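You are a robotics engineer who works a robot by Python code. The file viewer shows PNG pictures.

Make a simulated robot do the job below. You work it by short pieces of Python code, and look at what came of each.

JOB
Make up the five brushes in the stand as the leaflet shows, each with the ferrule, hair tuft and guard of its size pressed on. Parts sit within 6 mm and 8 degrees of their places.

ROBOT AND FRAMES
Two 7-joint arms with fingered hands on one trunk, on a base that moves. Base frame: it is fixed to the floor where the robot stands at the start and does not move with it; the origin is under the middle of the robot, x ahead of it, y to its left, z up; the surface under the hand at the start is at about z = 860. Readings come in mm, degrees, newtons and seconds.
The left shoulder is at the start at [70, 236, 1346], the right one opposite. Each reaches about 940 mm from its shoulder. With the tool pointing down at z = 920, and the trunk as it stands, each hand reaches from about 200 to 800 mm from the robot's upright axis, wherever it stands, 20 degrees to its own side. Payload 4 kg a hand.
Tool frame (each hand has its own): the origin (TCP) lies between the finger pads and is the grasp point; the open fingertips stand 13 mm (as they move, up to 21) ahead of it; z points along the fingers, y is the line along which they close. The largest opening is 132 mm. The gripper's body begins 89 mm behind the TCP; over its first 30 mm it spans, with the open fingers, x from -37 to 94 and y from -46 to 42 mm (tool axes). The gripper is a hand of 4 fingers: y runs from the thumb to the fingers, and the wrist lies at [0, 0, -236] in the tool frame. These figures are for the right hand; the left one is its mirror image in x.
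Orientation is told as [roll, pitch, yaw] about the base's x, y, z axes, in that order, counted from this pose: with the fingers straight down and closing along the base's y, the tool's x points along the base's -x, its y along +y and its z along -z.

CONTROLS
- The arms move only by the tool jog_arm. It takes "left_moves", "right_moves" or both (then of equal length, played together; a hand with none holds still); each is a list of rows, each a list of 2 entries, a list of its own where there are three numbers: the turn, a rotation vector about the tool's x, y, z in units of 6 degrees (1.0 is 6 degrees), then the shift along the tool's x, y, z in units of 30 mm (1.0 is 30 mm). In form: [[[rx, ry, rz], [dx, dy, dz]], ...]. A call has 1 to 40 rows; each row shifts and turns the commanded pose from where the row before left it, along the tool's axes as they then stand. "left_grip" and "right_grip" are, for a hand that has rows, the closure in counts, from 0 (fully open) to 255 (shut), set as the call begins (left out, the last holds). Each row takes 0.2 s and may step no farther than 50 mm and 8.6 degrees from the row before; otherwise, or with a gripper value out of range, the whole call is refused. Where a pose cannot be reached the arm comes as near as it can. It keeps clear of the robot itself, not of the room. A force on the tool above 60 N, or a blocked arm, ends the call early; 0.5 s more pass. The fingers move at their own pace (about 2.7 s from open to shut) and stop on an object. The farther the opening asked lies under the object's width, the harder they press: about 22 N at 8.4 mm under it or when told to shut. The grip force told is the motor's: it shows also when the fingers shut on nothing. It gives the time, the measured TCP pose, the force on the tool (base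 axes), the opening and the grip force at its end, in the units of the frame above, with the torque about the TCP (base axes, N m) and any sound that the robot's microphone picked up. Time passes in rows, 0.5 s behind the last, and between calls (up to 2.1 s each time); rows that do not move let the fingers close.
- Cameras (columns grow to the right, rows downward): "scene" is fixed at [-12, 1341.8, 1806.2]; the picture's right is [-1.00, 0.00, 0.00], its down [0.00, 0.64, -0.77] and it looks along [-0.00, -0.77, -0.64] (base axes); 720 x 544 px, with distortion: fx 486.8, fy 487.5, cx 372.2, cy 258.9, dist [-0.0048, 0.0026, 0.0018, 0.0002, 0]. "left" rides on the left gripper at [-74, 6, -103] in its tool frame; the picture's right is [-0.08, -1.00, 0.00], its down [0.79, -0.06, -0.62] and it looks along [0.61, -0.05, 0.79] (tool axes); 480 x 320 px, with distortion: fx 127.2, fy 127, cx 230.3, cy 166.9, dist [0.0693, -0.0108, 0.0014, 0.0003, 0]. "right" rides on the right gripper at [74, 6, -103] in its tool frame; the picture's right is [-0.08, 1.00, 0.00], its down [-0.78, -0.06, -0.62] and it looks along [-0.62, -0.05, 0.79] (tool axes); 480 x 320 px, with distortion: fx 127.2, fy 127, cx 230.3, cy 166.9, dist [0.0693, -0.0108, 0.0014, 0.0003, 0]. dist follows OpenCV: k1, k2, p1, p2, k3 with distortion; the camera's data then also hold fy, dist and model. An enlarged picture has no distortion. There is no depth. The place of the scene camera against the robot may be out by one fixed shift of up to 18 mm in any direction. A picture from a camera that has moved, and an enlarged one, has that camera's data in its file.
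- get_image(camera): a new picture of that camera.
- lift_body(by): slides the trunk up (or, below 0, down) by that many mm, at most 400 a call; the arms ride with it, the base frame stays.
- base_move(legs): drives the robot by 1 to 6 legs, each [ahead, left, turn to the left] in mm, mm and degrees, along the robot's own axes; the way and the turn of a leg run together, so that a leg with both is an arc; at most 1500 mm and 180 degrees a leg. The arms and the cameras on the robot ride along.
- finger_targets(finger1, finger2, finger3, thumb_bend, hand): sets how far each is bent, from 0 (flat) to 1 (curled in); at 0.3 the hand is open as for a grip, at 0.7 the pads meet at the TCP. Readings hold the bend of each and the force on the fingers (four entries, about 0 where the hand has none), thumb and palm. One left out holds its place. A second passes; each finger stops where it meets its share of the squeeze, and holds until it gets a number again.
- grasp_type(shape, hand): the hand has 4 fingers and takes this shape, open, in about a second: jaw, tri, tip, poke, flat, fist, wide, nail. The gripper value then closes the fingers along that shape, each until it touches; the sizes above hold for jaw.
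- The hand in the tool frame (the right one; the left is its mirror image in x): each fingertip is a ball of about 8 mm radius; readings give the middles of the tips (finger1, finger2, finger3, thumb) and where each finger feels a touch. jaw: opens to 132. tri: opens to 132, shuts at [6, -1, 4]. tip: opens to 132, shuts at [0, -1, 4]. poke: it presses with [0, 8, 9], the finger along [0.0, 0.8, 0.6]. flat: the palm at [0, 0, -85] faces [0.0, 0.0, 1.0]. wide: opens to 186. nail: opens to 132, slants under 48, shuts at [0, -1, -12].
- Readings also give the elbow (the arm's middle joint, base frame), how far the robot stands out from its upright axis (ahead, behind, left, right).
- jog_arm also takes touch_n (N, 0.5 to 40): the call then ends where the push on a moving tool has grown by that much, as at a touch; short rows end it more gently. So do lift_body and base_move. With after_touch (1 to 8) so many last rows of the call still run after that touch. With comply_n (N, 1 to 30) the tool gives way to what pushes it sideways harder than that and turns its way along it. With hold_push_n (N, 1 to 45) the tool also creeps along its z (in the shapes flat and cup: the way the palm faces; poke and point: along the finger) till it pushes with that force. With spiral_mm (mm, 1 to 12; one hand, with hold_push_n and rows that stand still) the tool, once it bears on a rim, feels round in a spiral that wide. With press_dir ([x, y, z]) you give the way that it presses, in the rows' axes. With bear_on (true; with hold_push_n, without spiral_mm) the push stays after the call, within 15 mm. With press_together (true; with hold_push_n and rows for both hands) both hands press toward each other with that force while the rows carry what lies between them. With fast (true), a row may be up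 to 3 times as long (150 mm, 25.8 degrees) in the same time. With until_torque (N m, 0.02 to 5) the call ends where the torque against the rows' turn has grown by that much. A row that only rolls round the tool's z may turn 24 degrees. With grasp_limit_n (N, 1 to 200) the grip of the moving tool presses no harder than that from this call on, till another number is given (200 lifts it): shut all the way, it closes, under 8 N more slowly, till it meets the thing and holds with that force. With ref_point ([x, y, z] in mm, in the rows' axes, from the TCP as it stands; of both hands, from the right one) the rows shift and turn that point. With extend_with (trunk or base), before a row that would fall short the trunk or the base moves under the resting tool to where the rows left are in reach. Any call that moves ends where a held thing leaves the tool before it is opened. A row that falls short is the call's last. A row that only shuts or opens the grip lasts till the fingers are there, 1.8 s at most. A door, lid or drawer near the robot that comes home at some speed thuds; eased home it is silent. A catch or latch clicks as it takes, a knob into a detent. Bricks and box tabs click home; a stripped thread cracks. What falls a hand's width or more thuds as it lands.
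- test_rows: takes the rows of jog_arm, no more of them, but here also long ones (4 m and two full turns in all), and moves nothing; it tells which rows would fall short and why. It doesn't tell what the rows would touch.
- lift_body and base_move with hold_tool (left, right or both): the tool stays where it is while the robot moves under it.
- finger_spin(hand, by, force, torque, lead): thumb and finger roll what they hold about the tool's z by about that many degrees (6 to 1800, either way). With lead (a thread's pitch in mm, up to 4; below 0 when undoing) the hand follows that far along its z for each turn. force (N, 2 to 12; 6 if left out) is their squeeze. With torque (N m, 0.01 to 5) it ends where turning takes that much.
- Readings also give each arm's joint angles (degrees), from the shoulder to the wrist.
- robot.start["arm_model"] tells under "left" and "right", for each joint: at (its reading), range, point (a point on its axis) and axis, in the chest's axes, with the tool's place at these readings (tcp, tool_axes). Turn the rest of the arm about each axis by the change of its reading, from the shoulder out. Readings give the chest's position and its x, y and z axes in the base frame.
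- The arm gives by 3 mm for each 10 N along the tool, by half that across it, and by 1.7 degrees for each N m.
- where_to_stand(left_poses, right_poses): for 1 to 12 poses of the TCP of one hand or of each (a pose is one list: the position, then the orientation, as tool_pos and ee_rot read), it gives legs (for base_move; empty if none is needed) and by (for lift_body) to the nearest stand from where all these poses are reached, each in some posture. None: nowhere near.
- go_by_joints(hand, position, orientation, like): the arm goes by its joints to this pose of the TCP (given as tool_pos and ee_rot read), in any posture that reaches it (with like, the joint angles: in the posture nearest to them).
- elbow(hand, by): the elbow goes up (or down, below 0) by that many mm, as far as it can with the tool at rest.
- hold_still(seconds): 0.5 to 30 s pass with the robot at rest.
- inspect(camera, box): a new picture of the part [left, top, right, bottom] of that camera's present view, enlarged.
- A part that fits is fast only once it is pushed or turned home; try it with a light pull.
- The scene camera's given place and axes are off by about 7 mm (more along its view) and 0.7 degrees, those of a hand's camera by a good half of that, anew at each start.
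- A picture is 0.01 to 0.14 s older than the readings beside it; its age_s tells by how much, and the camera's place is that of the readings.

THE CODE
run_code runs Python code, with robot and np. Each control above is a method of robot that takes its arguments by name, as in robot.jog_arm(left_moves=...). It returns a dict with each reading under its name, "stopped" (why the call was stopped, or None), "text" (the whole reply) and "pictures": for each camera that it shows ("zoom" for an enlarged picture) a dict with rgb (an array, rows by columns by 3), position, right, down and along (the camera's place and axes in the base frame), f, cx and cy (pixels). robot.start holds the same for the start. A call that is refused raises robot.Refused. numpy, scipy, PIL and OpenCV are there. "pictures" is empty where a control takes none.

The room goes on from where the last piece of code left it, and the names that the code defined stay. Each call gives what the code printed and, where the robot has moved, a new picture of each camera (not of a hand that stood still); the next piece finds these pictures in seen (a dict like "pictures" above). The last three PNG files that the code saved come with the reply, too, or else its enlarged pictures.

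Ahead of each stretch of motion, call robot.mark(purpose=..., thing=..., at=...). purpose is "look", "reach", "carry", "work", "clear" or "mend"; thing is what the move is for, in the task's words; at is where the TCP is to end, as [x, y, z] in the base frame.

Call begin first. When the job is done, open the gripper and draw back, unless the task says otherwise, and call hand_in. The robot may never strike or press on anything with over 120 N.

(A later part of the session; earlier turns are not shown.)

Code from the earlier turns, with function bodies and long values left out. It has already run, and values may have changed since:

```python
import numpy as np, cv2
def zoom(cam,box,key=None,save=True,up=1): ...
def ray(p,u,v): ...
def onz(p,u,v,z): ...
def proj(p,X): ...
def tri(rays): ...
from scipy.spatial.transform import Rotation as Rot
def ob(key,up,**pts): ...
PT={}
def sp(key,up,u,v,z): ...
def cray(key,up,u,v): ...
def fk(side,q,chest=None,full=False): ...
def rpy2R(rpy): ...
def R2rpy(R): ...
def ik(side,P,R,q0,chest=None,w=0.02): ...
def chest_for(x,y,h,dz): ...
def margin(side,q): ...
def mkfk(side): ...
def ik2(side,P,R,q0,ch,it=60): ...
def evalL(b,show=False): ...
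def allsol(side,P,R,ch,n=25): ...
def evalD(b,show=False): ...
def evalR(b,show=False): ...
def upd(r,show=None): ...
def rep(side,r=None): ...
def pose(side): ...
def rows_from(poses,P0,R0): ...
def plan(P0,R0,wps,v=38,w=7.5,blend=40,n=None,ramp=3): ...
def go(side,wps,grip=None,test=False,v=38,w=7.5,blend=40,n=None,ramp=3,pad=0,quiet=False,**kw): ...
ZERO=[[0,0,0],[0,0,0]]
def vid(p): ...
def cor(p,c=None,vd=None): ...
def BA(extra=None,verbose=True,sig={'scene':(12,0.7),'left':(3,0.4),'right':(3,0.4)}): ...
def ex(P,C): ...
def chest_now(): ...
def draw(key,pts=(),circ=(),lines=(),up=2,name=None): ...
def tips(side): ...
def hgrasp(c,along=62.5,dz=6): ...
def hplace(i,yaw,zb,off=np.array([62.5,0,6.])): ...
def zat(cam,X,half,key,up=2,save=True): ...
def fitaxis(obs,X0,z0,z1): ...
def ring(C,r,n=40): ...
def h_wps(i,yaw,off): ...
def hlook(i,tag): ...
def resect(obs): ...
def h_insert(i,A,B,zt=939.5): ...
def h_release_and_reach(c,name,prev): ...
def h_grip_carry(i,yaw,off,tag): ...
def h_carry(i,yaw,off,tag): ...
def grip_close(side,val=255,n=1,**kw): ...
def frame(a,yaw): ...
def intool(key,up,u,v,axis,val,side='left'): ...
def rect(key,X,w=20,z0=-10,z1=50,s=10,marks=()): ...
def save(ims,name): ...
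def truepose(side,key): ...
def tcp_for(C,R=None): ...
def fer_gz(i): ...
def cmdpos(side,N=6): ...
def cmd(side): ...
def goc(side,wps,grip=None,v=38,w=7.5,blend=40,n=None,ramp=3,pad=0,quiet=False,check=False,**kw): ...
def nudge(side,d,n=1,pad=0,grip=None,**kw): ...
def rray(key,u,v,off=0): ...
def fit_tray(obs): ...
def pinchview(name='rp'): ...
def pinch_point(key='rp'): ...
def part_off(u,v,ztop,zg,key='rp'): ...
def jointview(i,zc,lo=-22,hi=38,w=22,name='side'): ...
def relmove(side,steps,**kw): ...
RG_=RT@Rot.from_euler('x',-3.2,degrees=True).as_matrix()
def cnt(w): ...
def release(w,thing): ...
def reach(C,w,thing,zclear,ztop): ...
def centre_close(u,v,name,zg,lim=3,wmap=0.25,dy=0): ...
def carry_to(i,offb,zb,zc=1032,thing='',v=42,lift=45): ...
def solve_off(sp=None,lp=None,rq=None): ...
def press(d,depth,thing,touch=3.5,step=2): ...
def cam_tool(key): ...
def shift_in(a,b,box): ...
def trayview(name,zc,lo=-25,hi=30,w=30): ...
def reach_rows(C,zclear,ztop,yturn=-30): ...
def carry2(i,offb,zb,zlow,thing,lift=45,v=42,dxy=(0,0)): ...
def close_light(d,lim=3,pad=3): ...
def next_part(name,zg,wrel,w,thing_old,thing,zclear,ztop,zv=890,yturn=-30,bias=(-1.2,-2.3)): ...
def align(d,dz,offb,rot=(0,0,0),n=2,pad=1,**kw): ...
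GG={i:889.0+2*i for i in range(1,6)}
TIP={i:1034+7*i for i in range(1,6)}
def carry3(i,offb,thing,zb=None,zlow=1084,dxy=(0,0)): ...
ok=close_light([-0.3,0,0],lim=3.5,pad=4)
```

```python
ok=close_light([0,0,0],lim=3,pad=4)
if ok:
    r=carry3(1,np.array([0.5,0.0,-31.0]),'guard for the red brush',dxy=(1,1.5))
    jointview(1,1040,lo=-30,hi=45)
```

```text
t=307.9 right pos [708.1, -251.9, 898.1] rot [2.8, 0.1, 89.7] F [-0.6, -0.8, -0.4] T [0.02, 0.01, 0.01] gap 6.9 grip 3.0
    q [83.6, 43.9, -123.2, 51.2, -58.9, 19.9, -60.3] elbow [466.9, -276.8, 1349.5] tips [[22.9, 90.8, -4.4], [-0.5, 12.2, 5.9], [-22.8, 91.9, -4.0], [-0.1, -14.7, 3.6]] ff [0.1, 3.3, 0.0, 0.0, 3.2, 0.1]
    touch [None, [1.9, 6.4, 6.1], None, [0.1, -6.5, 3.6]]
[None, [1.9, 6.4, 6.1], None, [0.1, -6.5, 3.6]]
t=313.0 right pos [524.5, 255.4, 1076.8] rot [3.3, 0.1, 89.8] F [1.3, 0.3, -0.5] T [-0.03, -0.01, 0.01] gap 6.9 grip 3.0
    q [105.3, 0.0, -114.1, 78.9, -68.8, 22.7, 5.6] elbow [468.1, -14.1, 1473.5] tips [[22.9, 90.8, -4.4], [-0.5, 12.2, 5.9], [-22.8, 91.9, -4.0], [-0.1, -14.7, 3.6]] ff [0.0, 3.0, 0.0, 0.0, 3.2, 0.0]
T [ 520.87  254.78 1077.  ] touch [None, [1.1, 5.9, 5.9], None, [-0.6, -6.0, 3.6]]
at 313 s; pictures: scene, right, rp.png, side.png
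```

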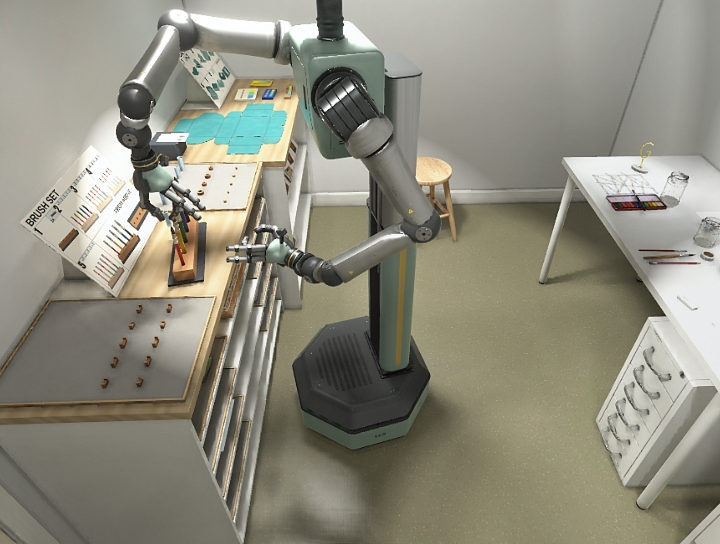

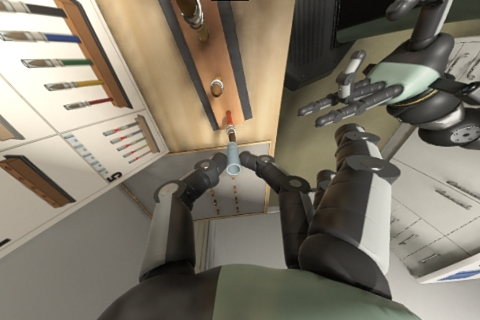

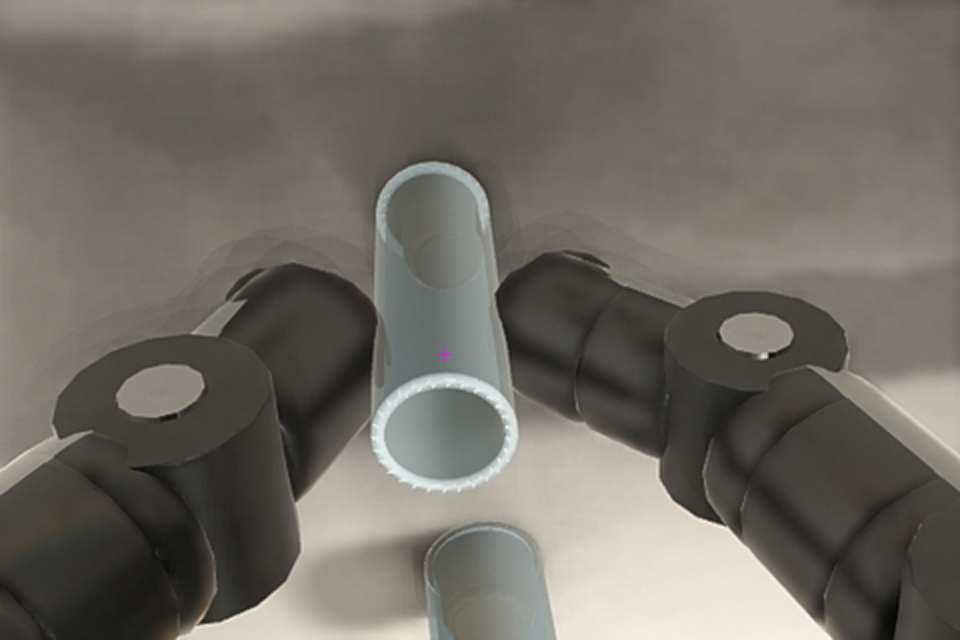

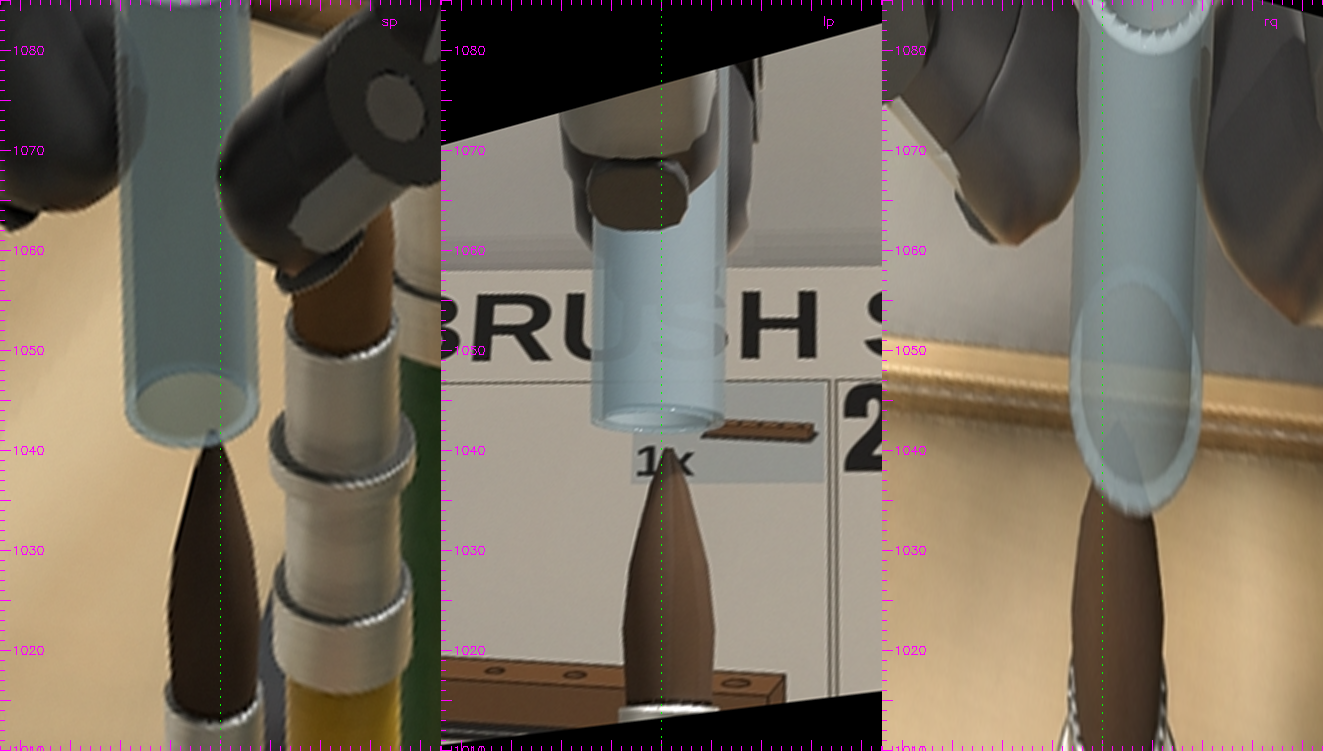

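```python
def guard_down(d,dz,offb,rot=(0,0,0),thing='',first=3.0,step=3.5,**kw):
    P0,R0=cmd('right');B=P0+offb;Q=Rot.from_rotvec(np.radians(rot)).as_matrix();R1=Q@R0
    n=int(np.ceil((abs(dz)-first)/step));zs=[-first]+list(np.linspace(-first,dz,n+1)[1:])
    poses=[(B+np.array(d)+[0,0,z]-Q@offb,R1) for z in zs]
    robot.mark(purpose='work',thing=thing,at=poses[-1][0].tolist())
    r=upd(robot.jog_arm(right_moves=rows_from(poses,P0,R0)+[ZERO],**kw),'right');print('    touch',r.get('right_touch'),[l for l in r['text'].split('\n') if 'heard' in l.lower()]);return r
d=solve_off(-21,-10.5,18)
r=guard_down(d,-25.5,np.array([0,0,-33.]),rot=(0,-1.0,0),thing='guard for the red brush',touch_n=2.5)
jointview(1,1018,lo=-25,hi=40)
```

```text
part off by [1.73 1.19] res [ 0.03 -0.01  0.02]
t=315.0 right pos [520.5, 254.0, 1052.4] rot [2.2, 0.2, 90.3] F [-0.2, 0.5, 0.1] T [0.0, -0.03, -0.02] gap 6.9 grip 2.8
    q [103.1, -0.2, -115.0, 79.7, -67.3, 19.5, 6.2] elbow [472.9, -13.0, 1458.6] tips [[22.9, 90.8, -4.4], [-0.5, 12.2, 5.9], [-22.8, 91.9, -4.0], [-0.1, -14.7, 3.6]] ff [0.1, 3.0, 0.0, 0.1, 3.2, 0.0]
    touch [None, [1.2, 5.3, 5.6], None, [-0.3, -7.0, 4.6]] []
at 315 s; pictures: scene, right, side.png
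```

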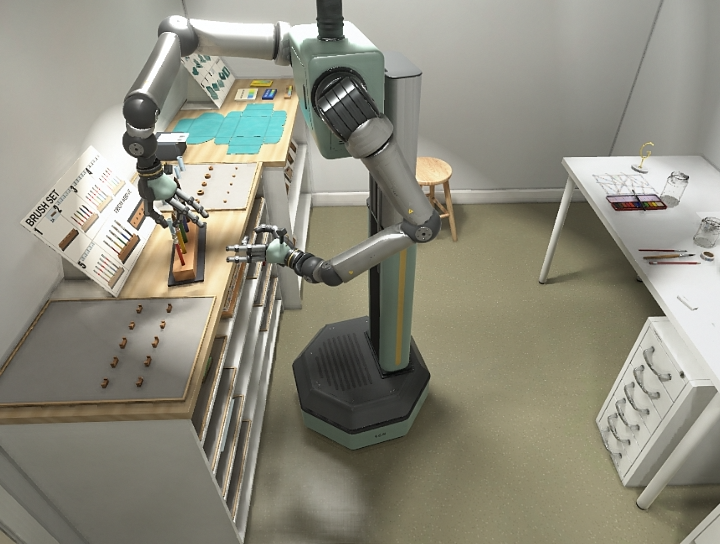

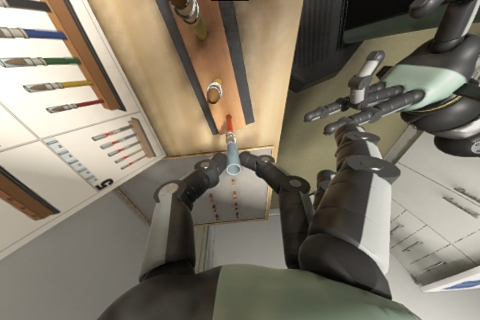

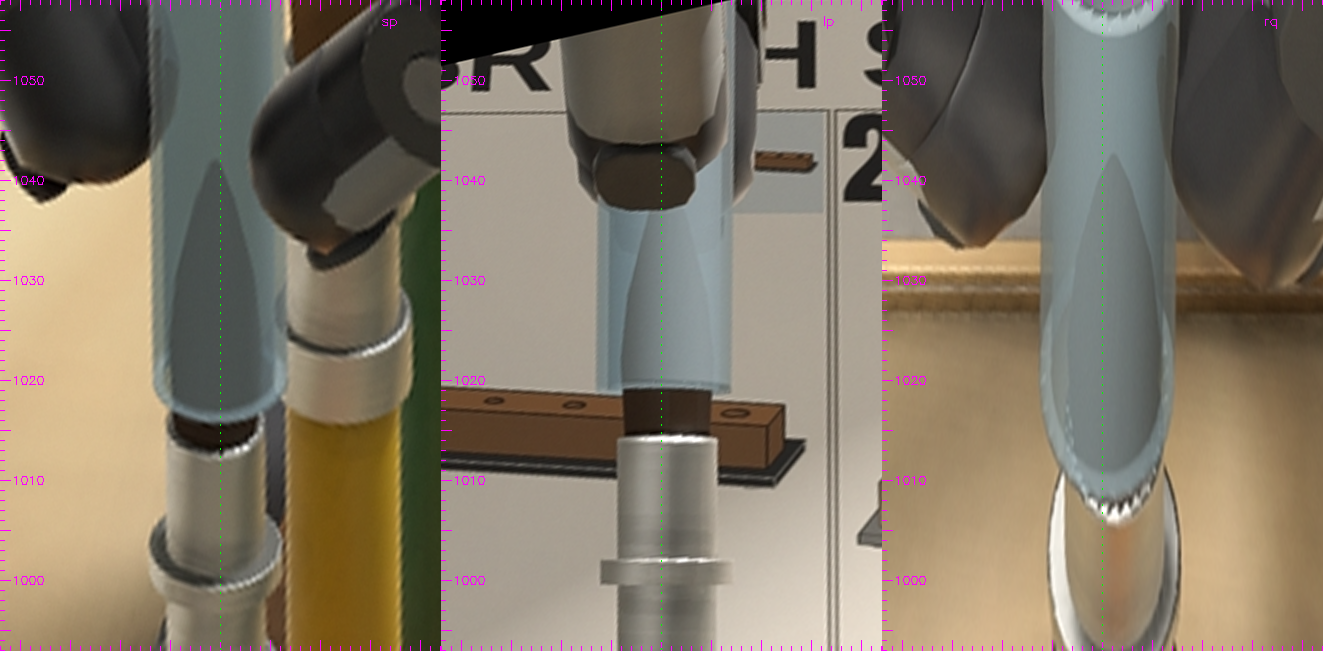

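```python
d=solve_off(4.5,-3.5,-8)
r=press(d*0.8+[0,0,-1.5],14.5,'guard for the red brush',touch=4.5,step=1.5);jointview(1,1018,lo=-25,hi=40)
```

```text
part off by [-0.74  0.33] res [ 0.07 -0.03  0.07]
STOPPED: stopped in row 14 (right hand): the force on the tool changed by as much as was asked; the commanded pose now lies on the row's line, as far along as the tool got
t=318.5 right pos [520.0, 252.1, 1034.5] rot [2.2, 0.2, 90.3] F [-0.3, -0.7, 0.2] T [-0.03, -0.02, 0.03] gap 6.9 grip 3.1
    q [101.2, -0.4, -115.9, 79.1, -66.3, 18.0, 5.9] elbow [469.9, -10.9, 1447.1] tips [[22.9, 90.8, -4.4], [-0.5, 12.2, 5.9], [-22.8, 91.9, -4.0], [-0.1, -14.7, 3.6]] ff [0.0, 3.1, 0.0, 0.0, 3.3, 0.0]
    touch [None, [0.9, 5.4, 4.9], None, [0.0, -6.9, 4.7]] meanF None ['heard: snap']
[ 520.4   254.23 1033.8 ]
at 318 s; pictures: scene, right, side.png
```

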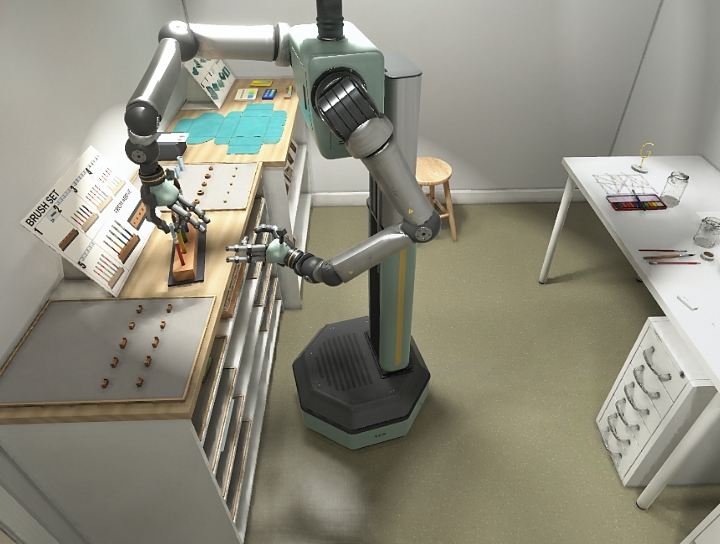

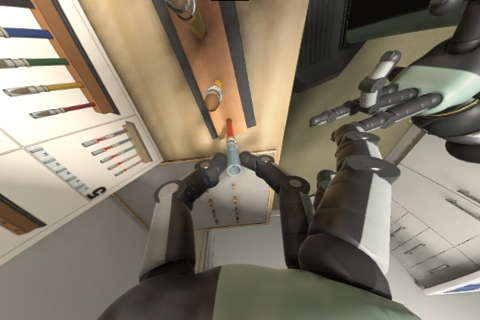

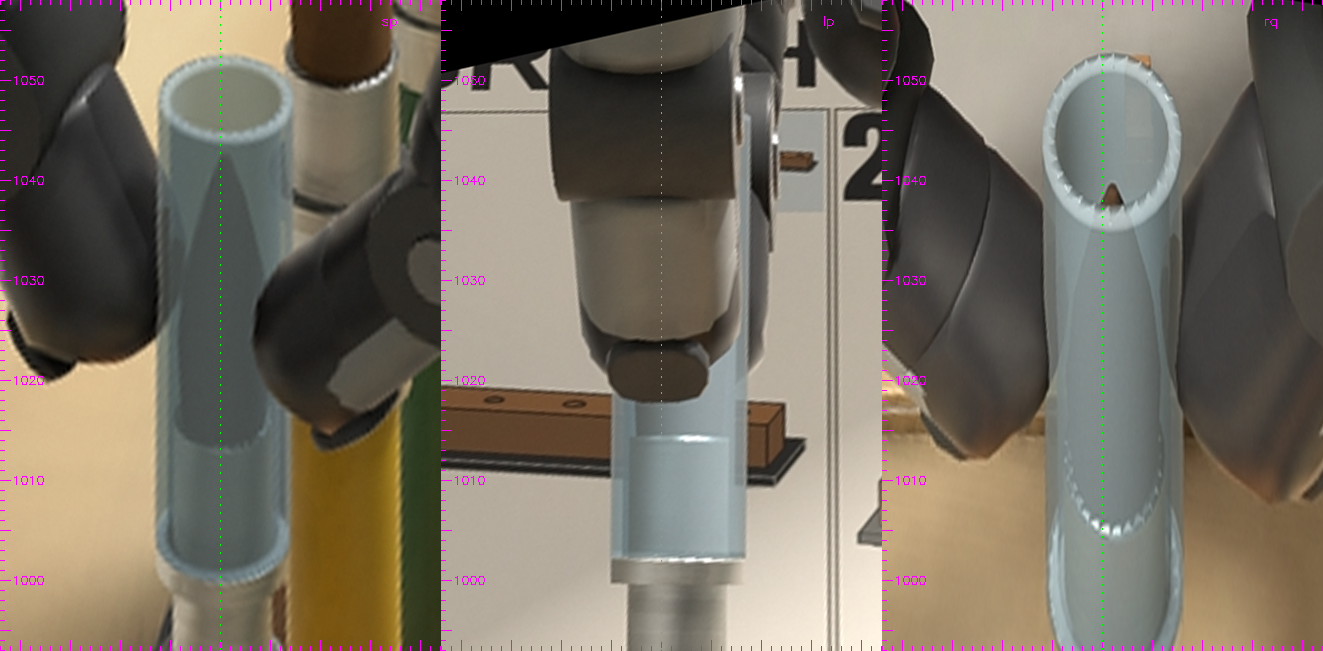

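```python
r=next_part('G2',GG[2],28,31,'guard for the red brush','guard for the yellow brush',1096,925,zv=894,bias=(1.0,-0.3))
```

```text
t=325.8 right pos [707.7, -312.5, 895.7] rot [3.4, -0.2, 89.6] F [1.1, -0.3, 0.3] T [-0.02, 0.01, 0.01] gap 31.8 grip 0.1
    q [80.4, 45.1, -122.4, 41.6, -60.0, 24.3, -69.7] elbow [461.0, -284.6, 1334.7] tips [[22.5, 98.2, -7.6], [-0.4, 24.0, 4.7], [-22.7, 99.5, -10.5], [0.1, -26.1, 2.6]] ff [0.0, 0.0, 0.1, 0.0, 0.0, 0.0]
[ 710.13 -311.68  897.38] [ 705.84 -313.38  894.72]
at 326 s; pictures: scene, right, rp.png, side.png
```

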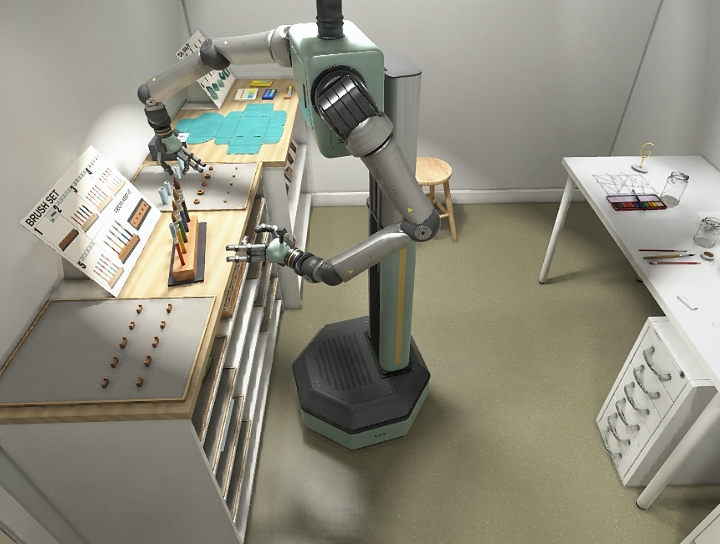

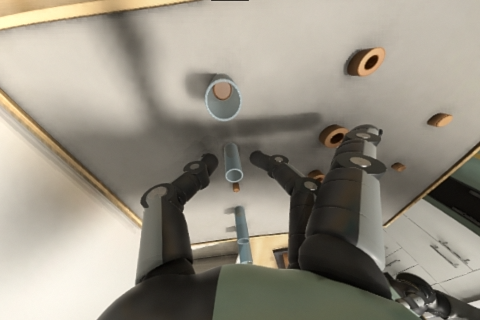

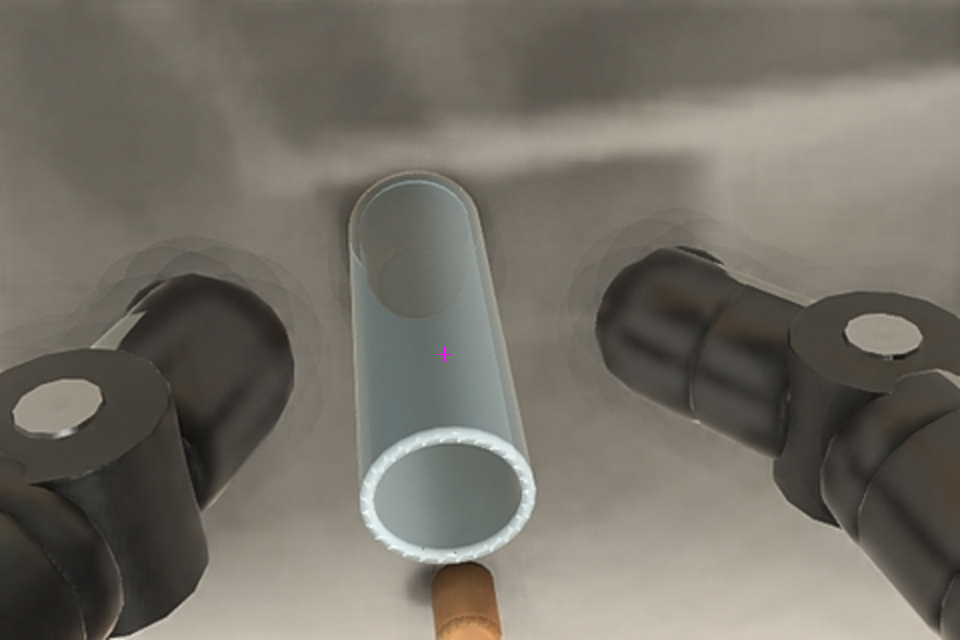

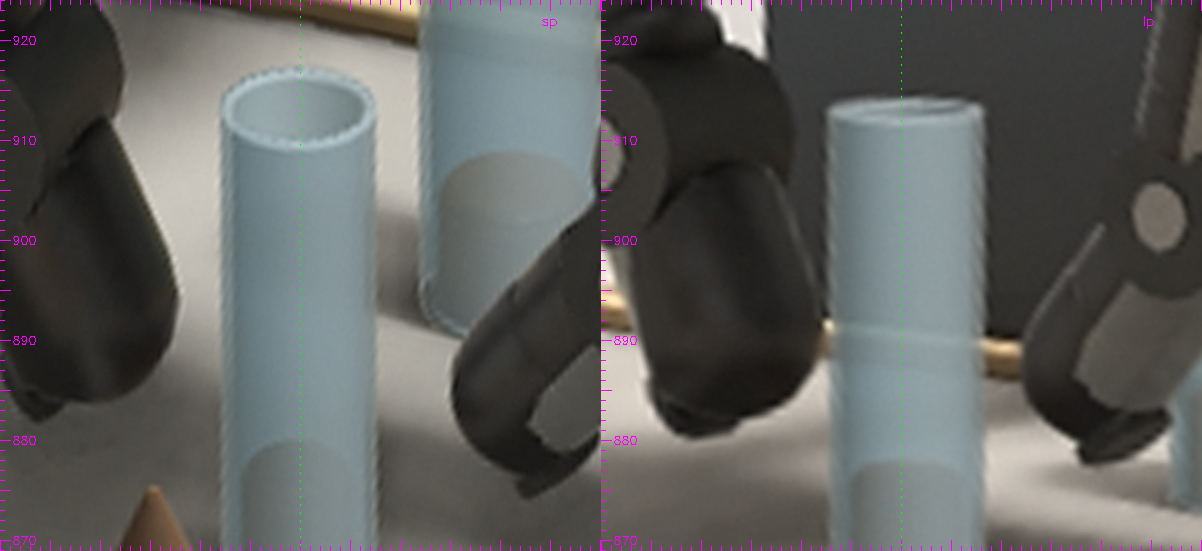

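```python
print(part_off(448,495,913.3,893))
r=nudge('right',[1.6,-0.6,3.8],n=1,pad=2,grip=cnt(22))
pinchview();trayview('G2',894);print(cmd('right')[0])
```

```text
offset [ 1.45 -0.69  2.37] cmd-read [-1.86 -0.88 -0.98] | by map None
[ 1.45 -0.69  2.37]
t=326.8 right pos [707.6, -313.4, 899.6] rot [3.4, -0.2, 89.6] F [-0.2, 0.0, -0.5] T [0.02, 0.01, -0.01] gap 25.8 grip 0.2
    q [80.9, 45.2, -122.6, 41.4, -60.4, 24.6, -70.0] elbow [462.1, -286.0, 1337.8] tips [[23.2, 101.5, -11.1], [0.6, 19.9, 4.6], [-23.2, 102.1, -12.1], [-0.3, -22.8, 3.9]] ff [0.0, 0.1, 0.0, 0.0, 0.1, 0.1]
    touch None
[ 707.74 -313.94  898.48]
at 327 s; pictures: scene, right, rp.png, side.png
```

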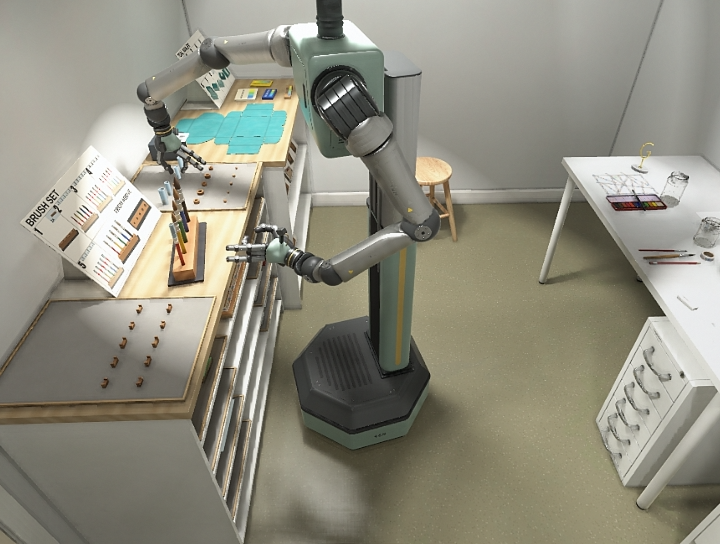

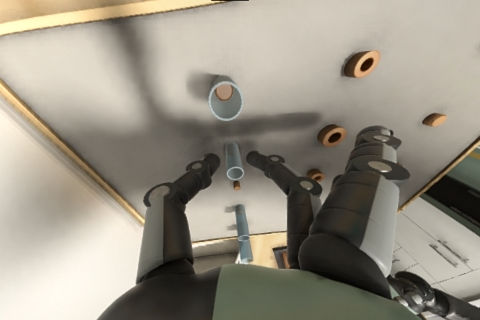

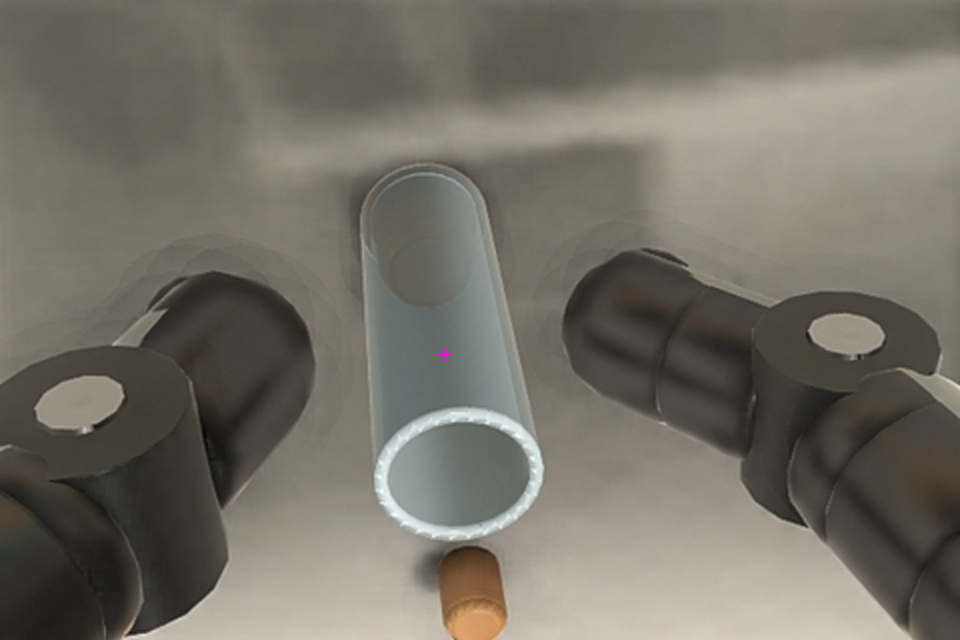

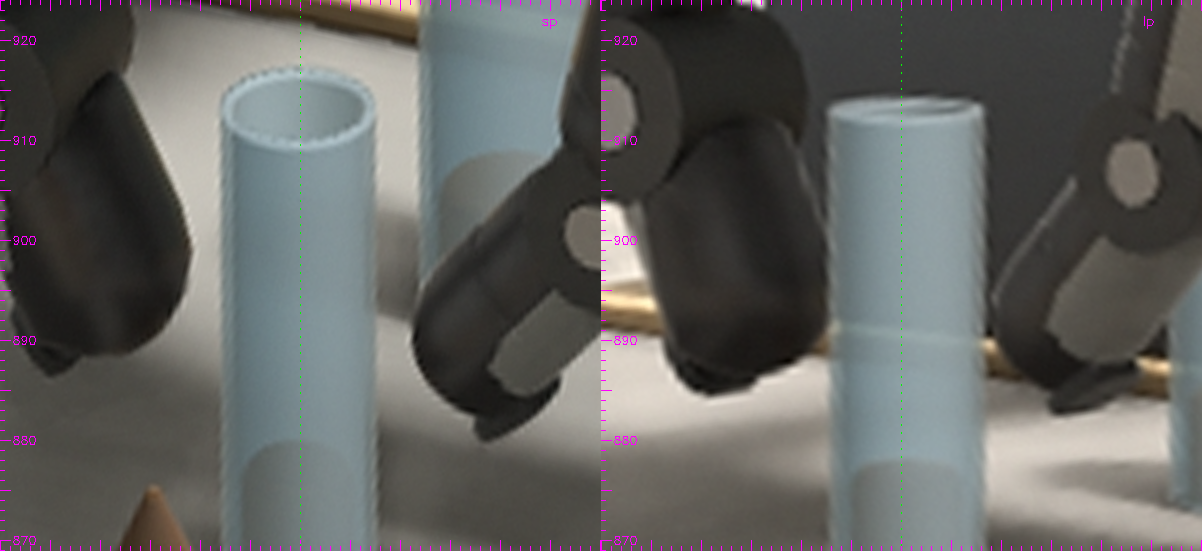

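```python
ok=close_light([0,0,0],lim=3,pad=4)
if ok:
    r=carry3(2,np.array([0.8,0.5,-32.5]),'guard for the yellow brush',dxy=(-1,-0.5))
    jointview(2,1047,lo=-32,hi=40)
```

```text
t=328.7 right pos [707.6, -313.3, 899.5] rot [3.4, -0.2, 89.6] F [-0.3, -0.2, 0.1] T [0.03, 0.0, 0.0] gap 12.6 grip 3.3
    q [80.9, 45.1, -122.6, 41.4, -60.4, 24.6, -70.0] elbow [462.1, -286.0, 1337.8] tips [[23.3, 91.9, -4.0], [-0.7, 13.3, 5.0], [-23.1, 93.0, -4.5], [0.2, -17.1, 2.9]] ff [0.1, 2.6, 0.0, 0.1, 2.5, 0.0]
    touch [None, [-0.7, 6.1, 5.1], None, [-1.5, -9.2, 4.0]]
[None, [-0.7, 6.1, 5.1], None, [-1.5, -9.2, 4.0]]
t=333.8 right pos [530.2, 200.0, 1085.7] rot [3.3, 0.0, 90.3] F [0.1, -1.1, 0.5] T [-0.01, 0.04, 0.01] gap 12.5 grip 3.0
    q [107.1, 9.4, -113.9, 89.0, -68.8, 20.4, 5.1] elbow [484.0, -71.0, 1485.4] tips [[23.1, 91.1, -2.7], [-0.7, 13.3, 5.0], [-23.0, 91.5, -3.6], [0.2, -17.1, 2.9]] ff [0.1, 2.4, 0.0, 0.0, 2.3, 0.0]
T [ 531.39  198.41 1085.5 ] touch [None, [-1.3, 5.8, 5.0], None, [-1.2, -8.7, 4.0]]
at 334 s; pictures: scene, right, rp.png, side.png
```

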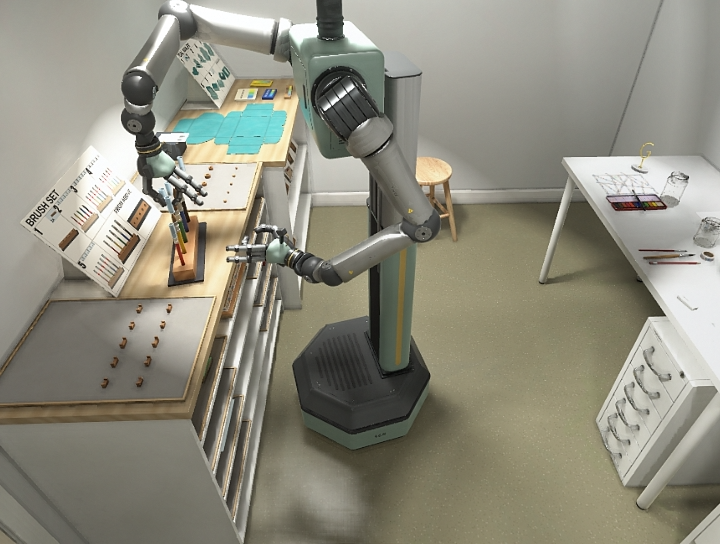

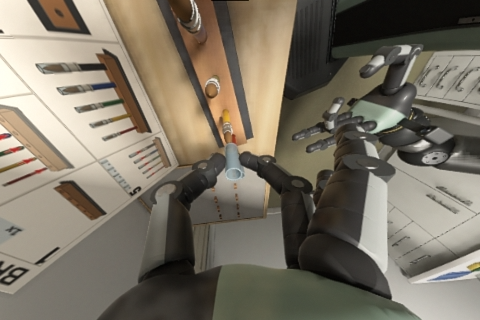

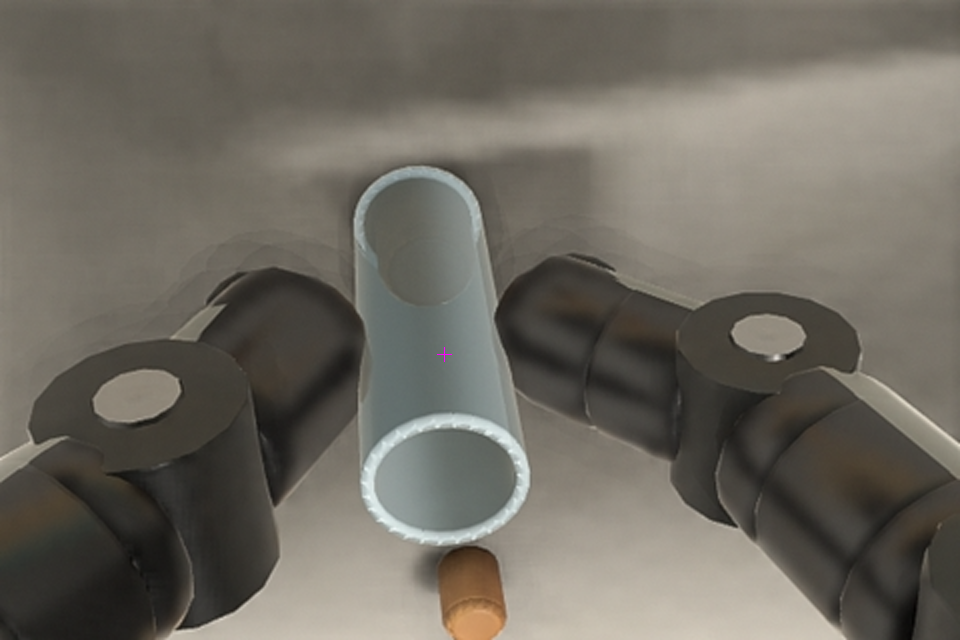

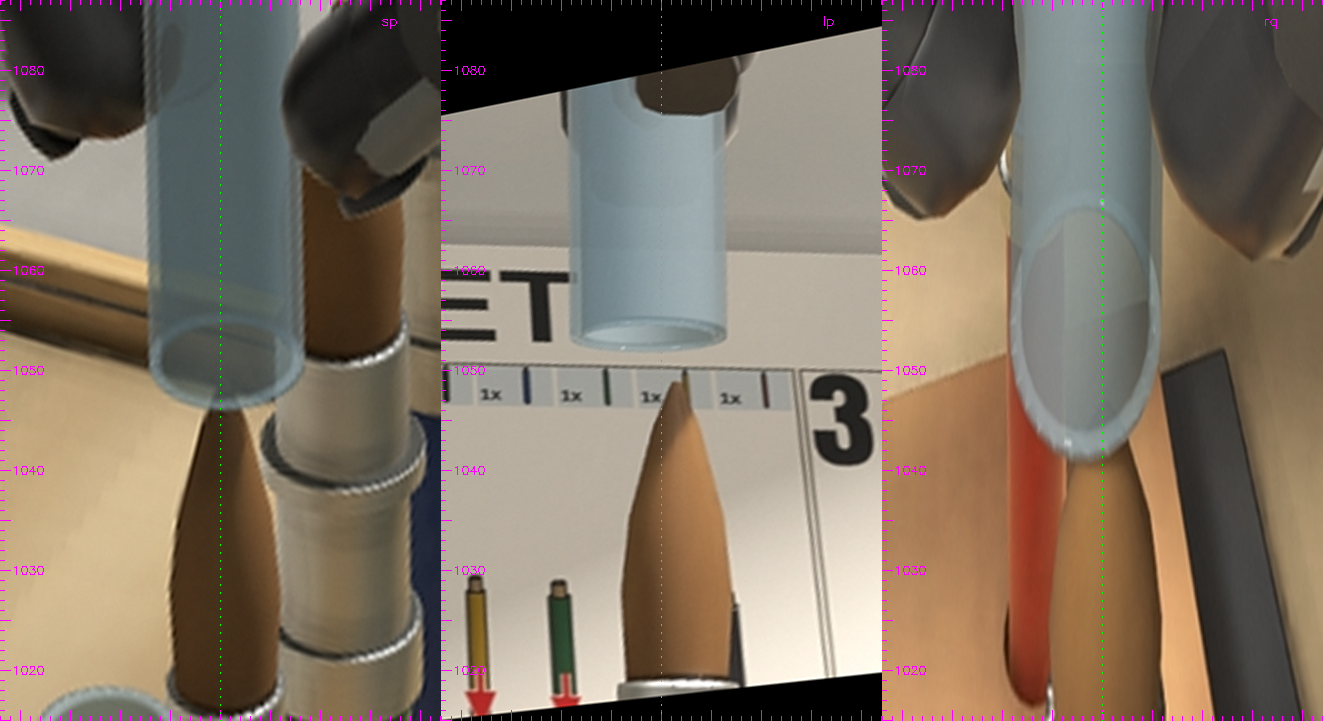

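```python
d=solve_off(2,-28,-19)
r=guard_down(d,-32.5,np.array([0,0,-32.]),thing='guard for the yellow brush',touch_n=2.5,step=4)
jointview(2,1021,lo=-25,hi=40)
```

```text
part off by [-1.82  3.07] res [ 0.12 -0.05  0.1 ]
t=336.0 right pos [532.7, 194.6, 1052.9] rot [3.3, -0.1, 90.1] F [0.0, 0.5, -0.5] T [-0.03, -0.03, 0.02] gap 11.5 grip 3.3
    q [104.8, 9.1, -116.9, 88.4, -65.4, 18.4, 5.0] elbow [485.4, -68.0, 1468.8] tips [[23.1, 91.1, -2.7], [-0.7, 13.3, 5.0], [-23.0, 91.5, -3.6], [-0.7, -15.7, 3.7]] ff [0.1, 2.7, 0.0, 0.0, 2.4, 0.1]
    touch [None, [-0.7, 6.5, 4.5], None, [-2.1, -9.8, 3.9]] []
at 336 s; pictures: scene, right, side.png
```

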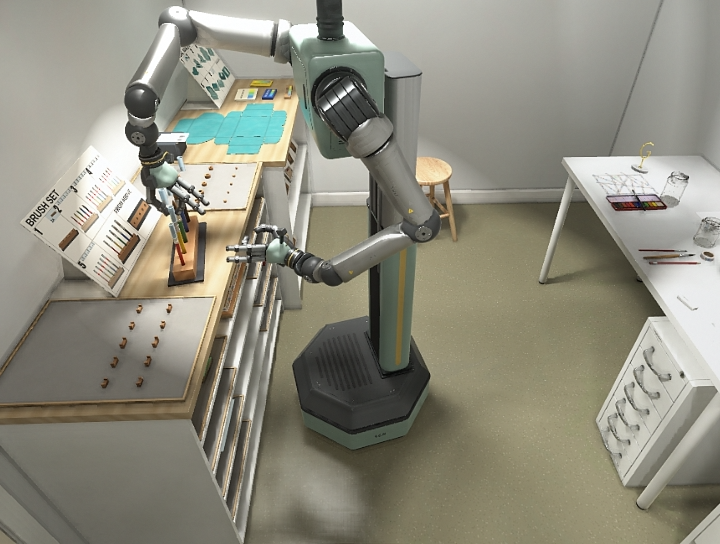

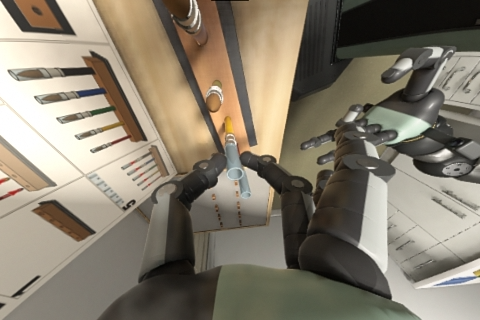

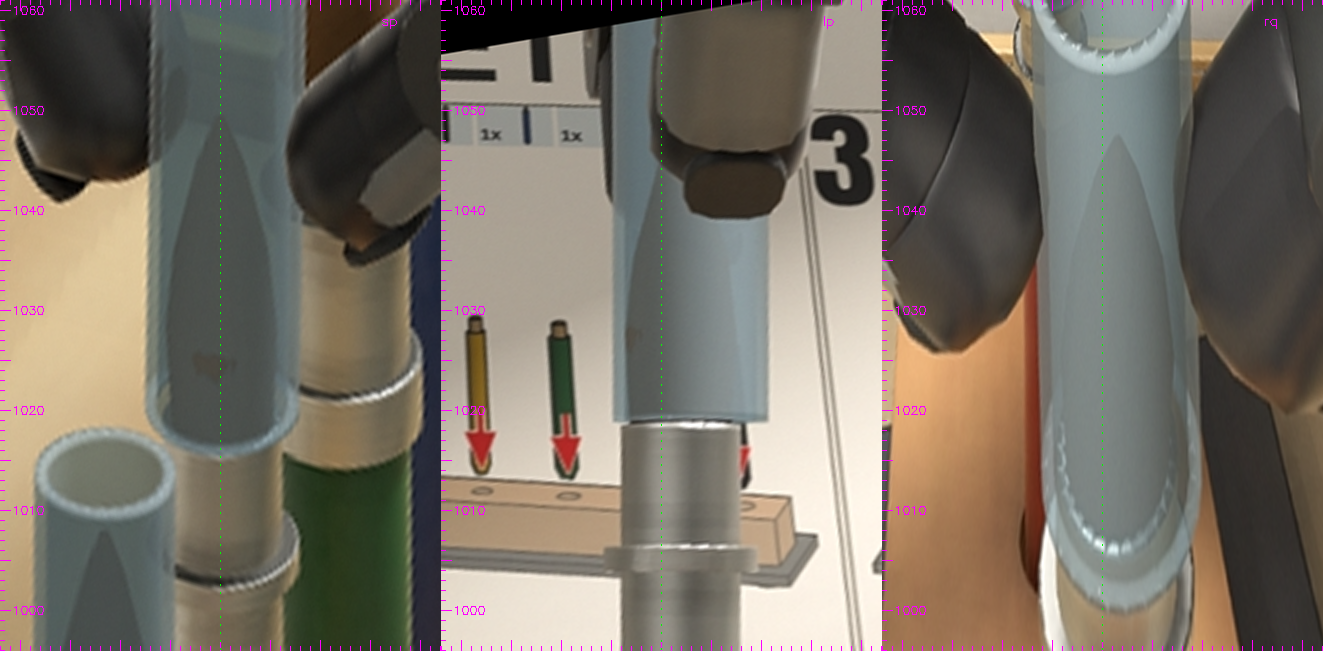

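```python
d=solve_off(-1,9.5,4)
r=press(d*1.2,11.5,'guard for the yellow brush',touch=4.5,step=1.5);jointview(2,1021,lo=-25,hi=40)
```

```text
part off by [ 0.51 -0.98] res [ 0.07 -0.03  0.06]
t=338.7 right pos [532.3, 196.3, 1036.4] rot [3.3, -0.1, 90.1] F [0.7, -0.4, 3.5] T [0.01, 0.02, -0.01] gap 11.5 grip 3.5
    q [103.2, 8.7, -117.5, 87.6, -64.6, 17.2, 4.7] elbow [487.0, -65.1, 1458.0] tips [[23.1, 91.1, -2.7], [-0.7, 13.3, 5.0], [-23.0, 91.5, -3.6], [-0.7, -15.7, 3.7]] ff [0.1, 2.6, 0.1, 0.1, 2.6, 0.0]
    touch [None, [-1.5, 6.5, 5.5], None, [-2.0, -7.2, 3.9]] meanF None ['heard: snap']
[ 532.57  196.38 1035.88]
at 339 s; pictures: scene, right, side.png
```

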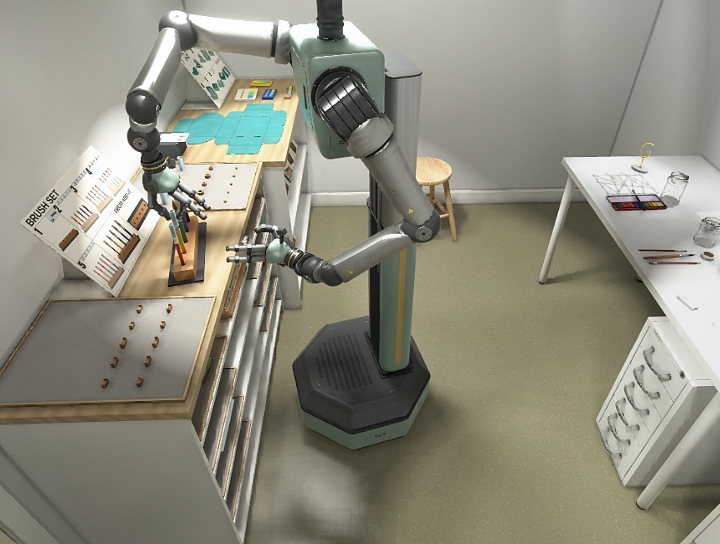

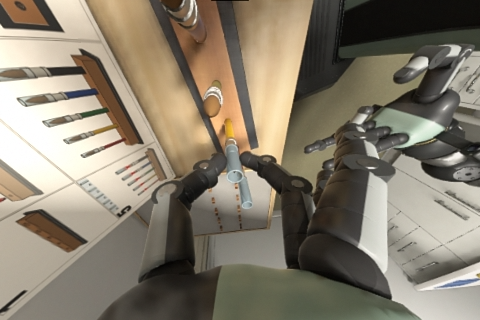

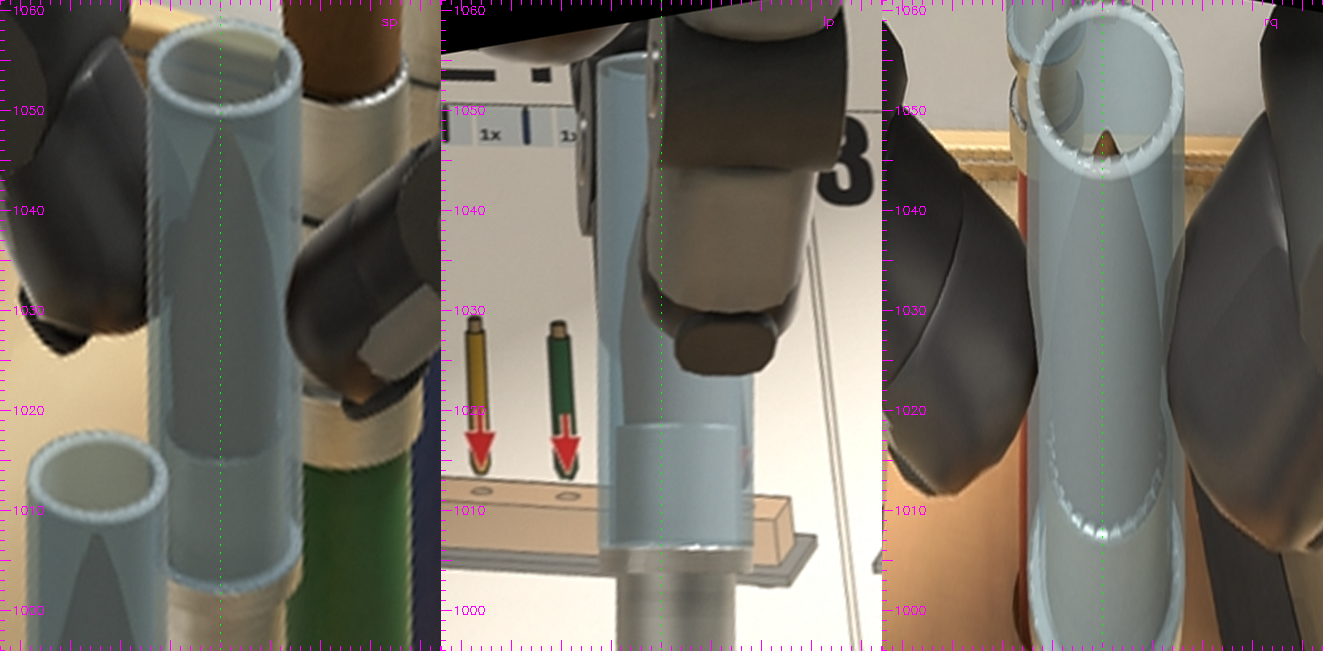

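```python
r=next_part('G4',GG[3]+1,30,33,'guard for the yellow brush','guard for the green brush',1097,927,zv=896,bias=(1.5,-0.3))
```

```text
t=344.6 right pos [708.9, -193.2, 900.0] rot [3.0, 0.1, 90.3] F [0.6, -0.7, 0.4] T [-0.01, 0.02, 0.01] gap 32.5 grip 0.1
    q [85.6, 39.9, -124.8, 55.5, -58.3, 18.8, -53.1] elbow [475.7, -252.1, 1354.1] tips [[23.2, 101.4, -11.1], [0.2, 25.2, 6.7], [-22.9, 102.7, -12.8], [-0.1, -25.6, 2.7]] ff [0.0, 0.1, 0.1, 0.0, 0.0, 0.0]
[ 707.2  -192.21  900.38] [ 706.91 -192.52  901.9 ]
at 345 s; pictures: scene, right, rp.png, side.png
```

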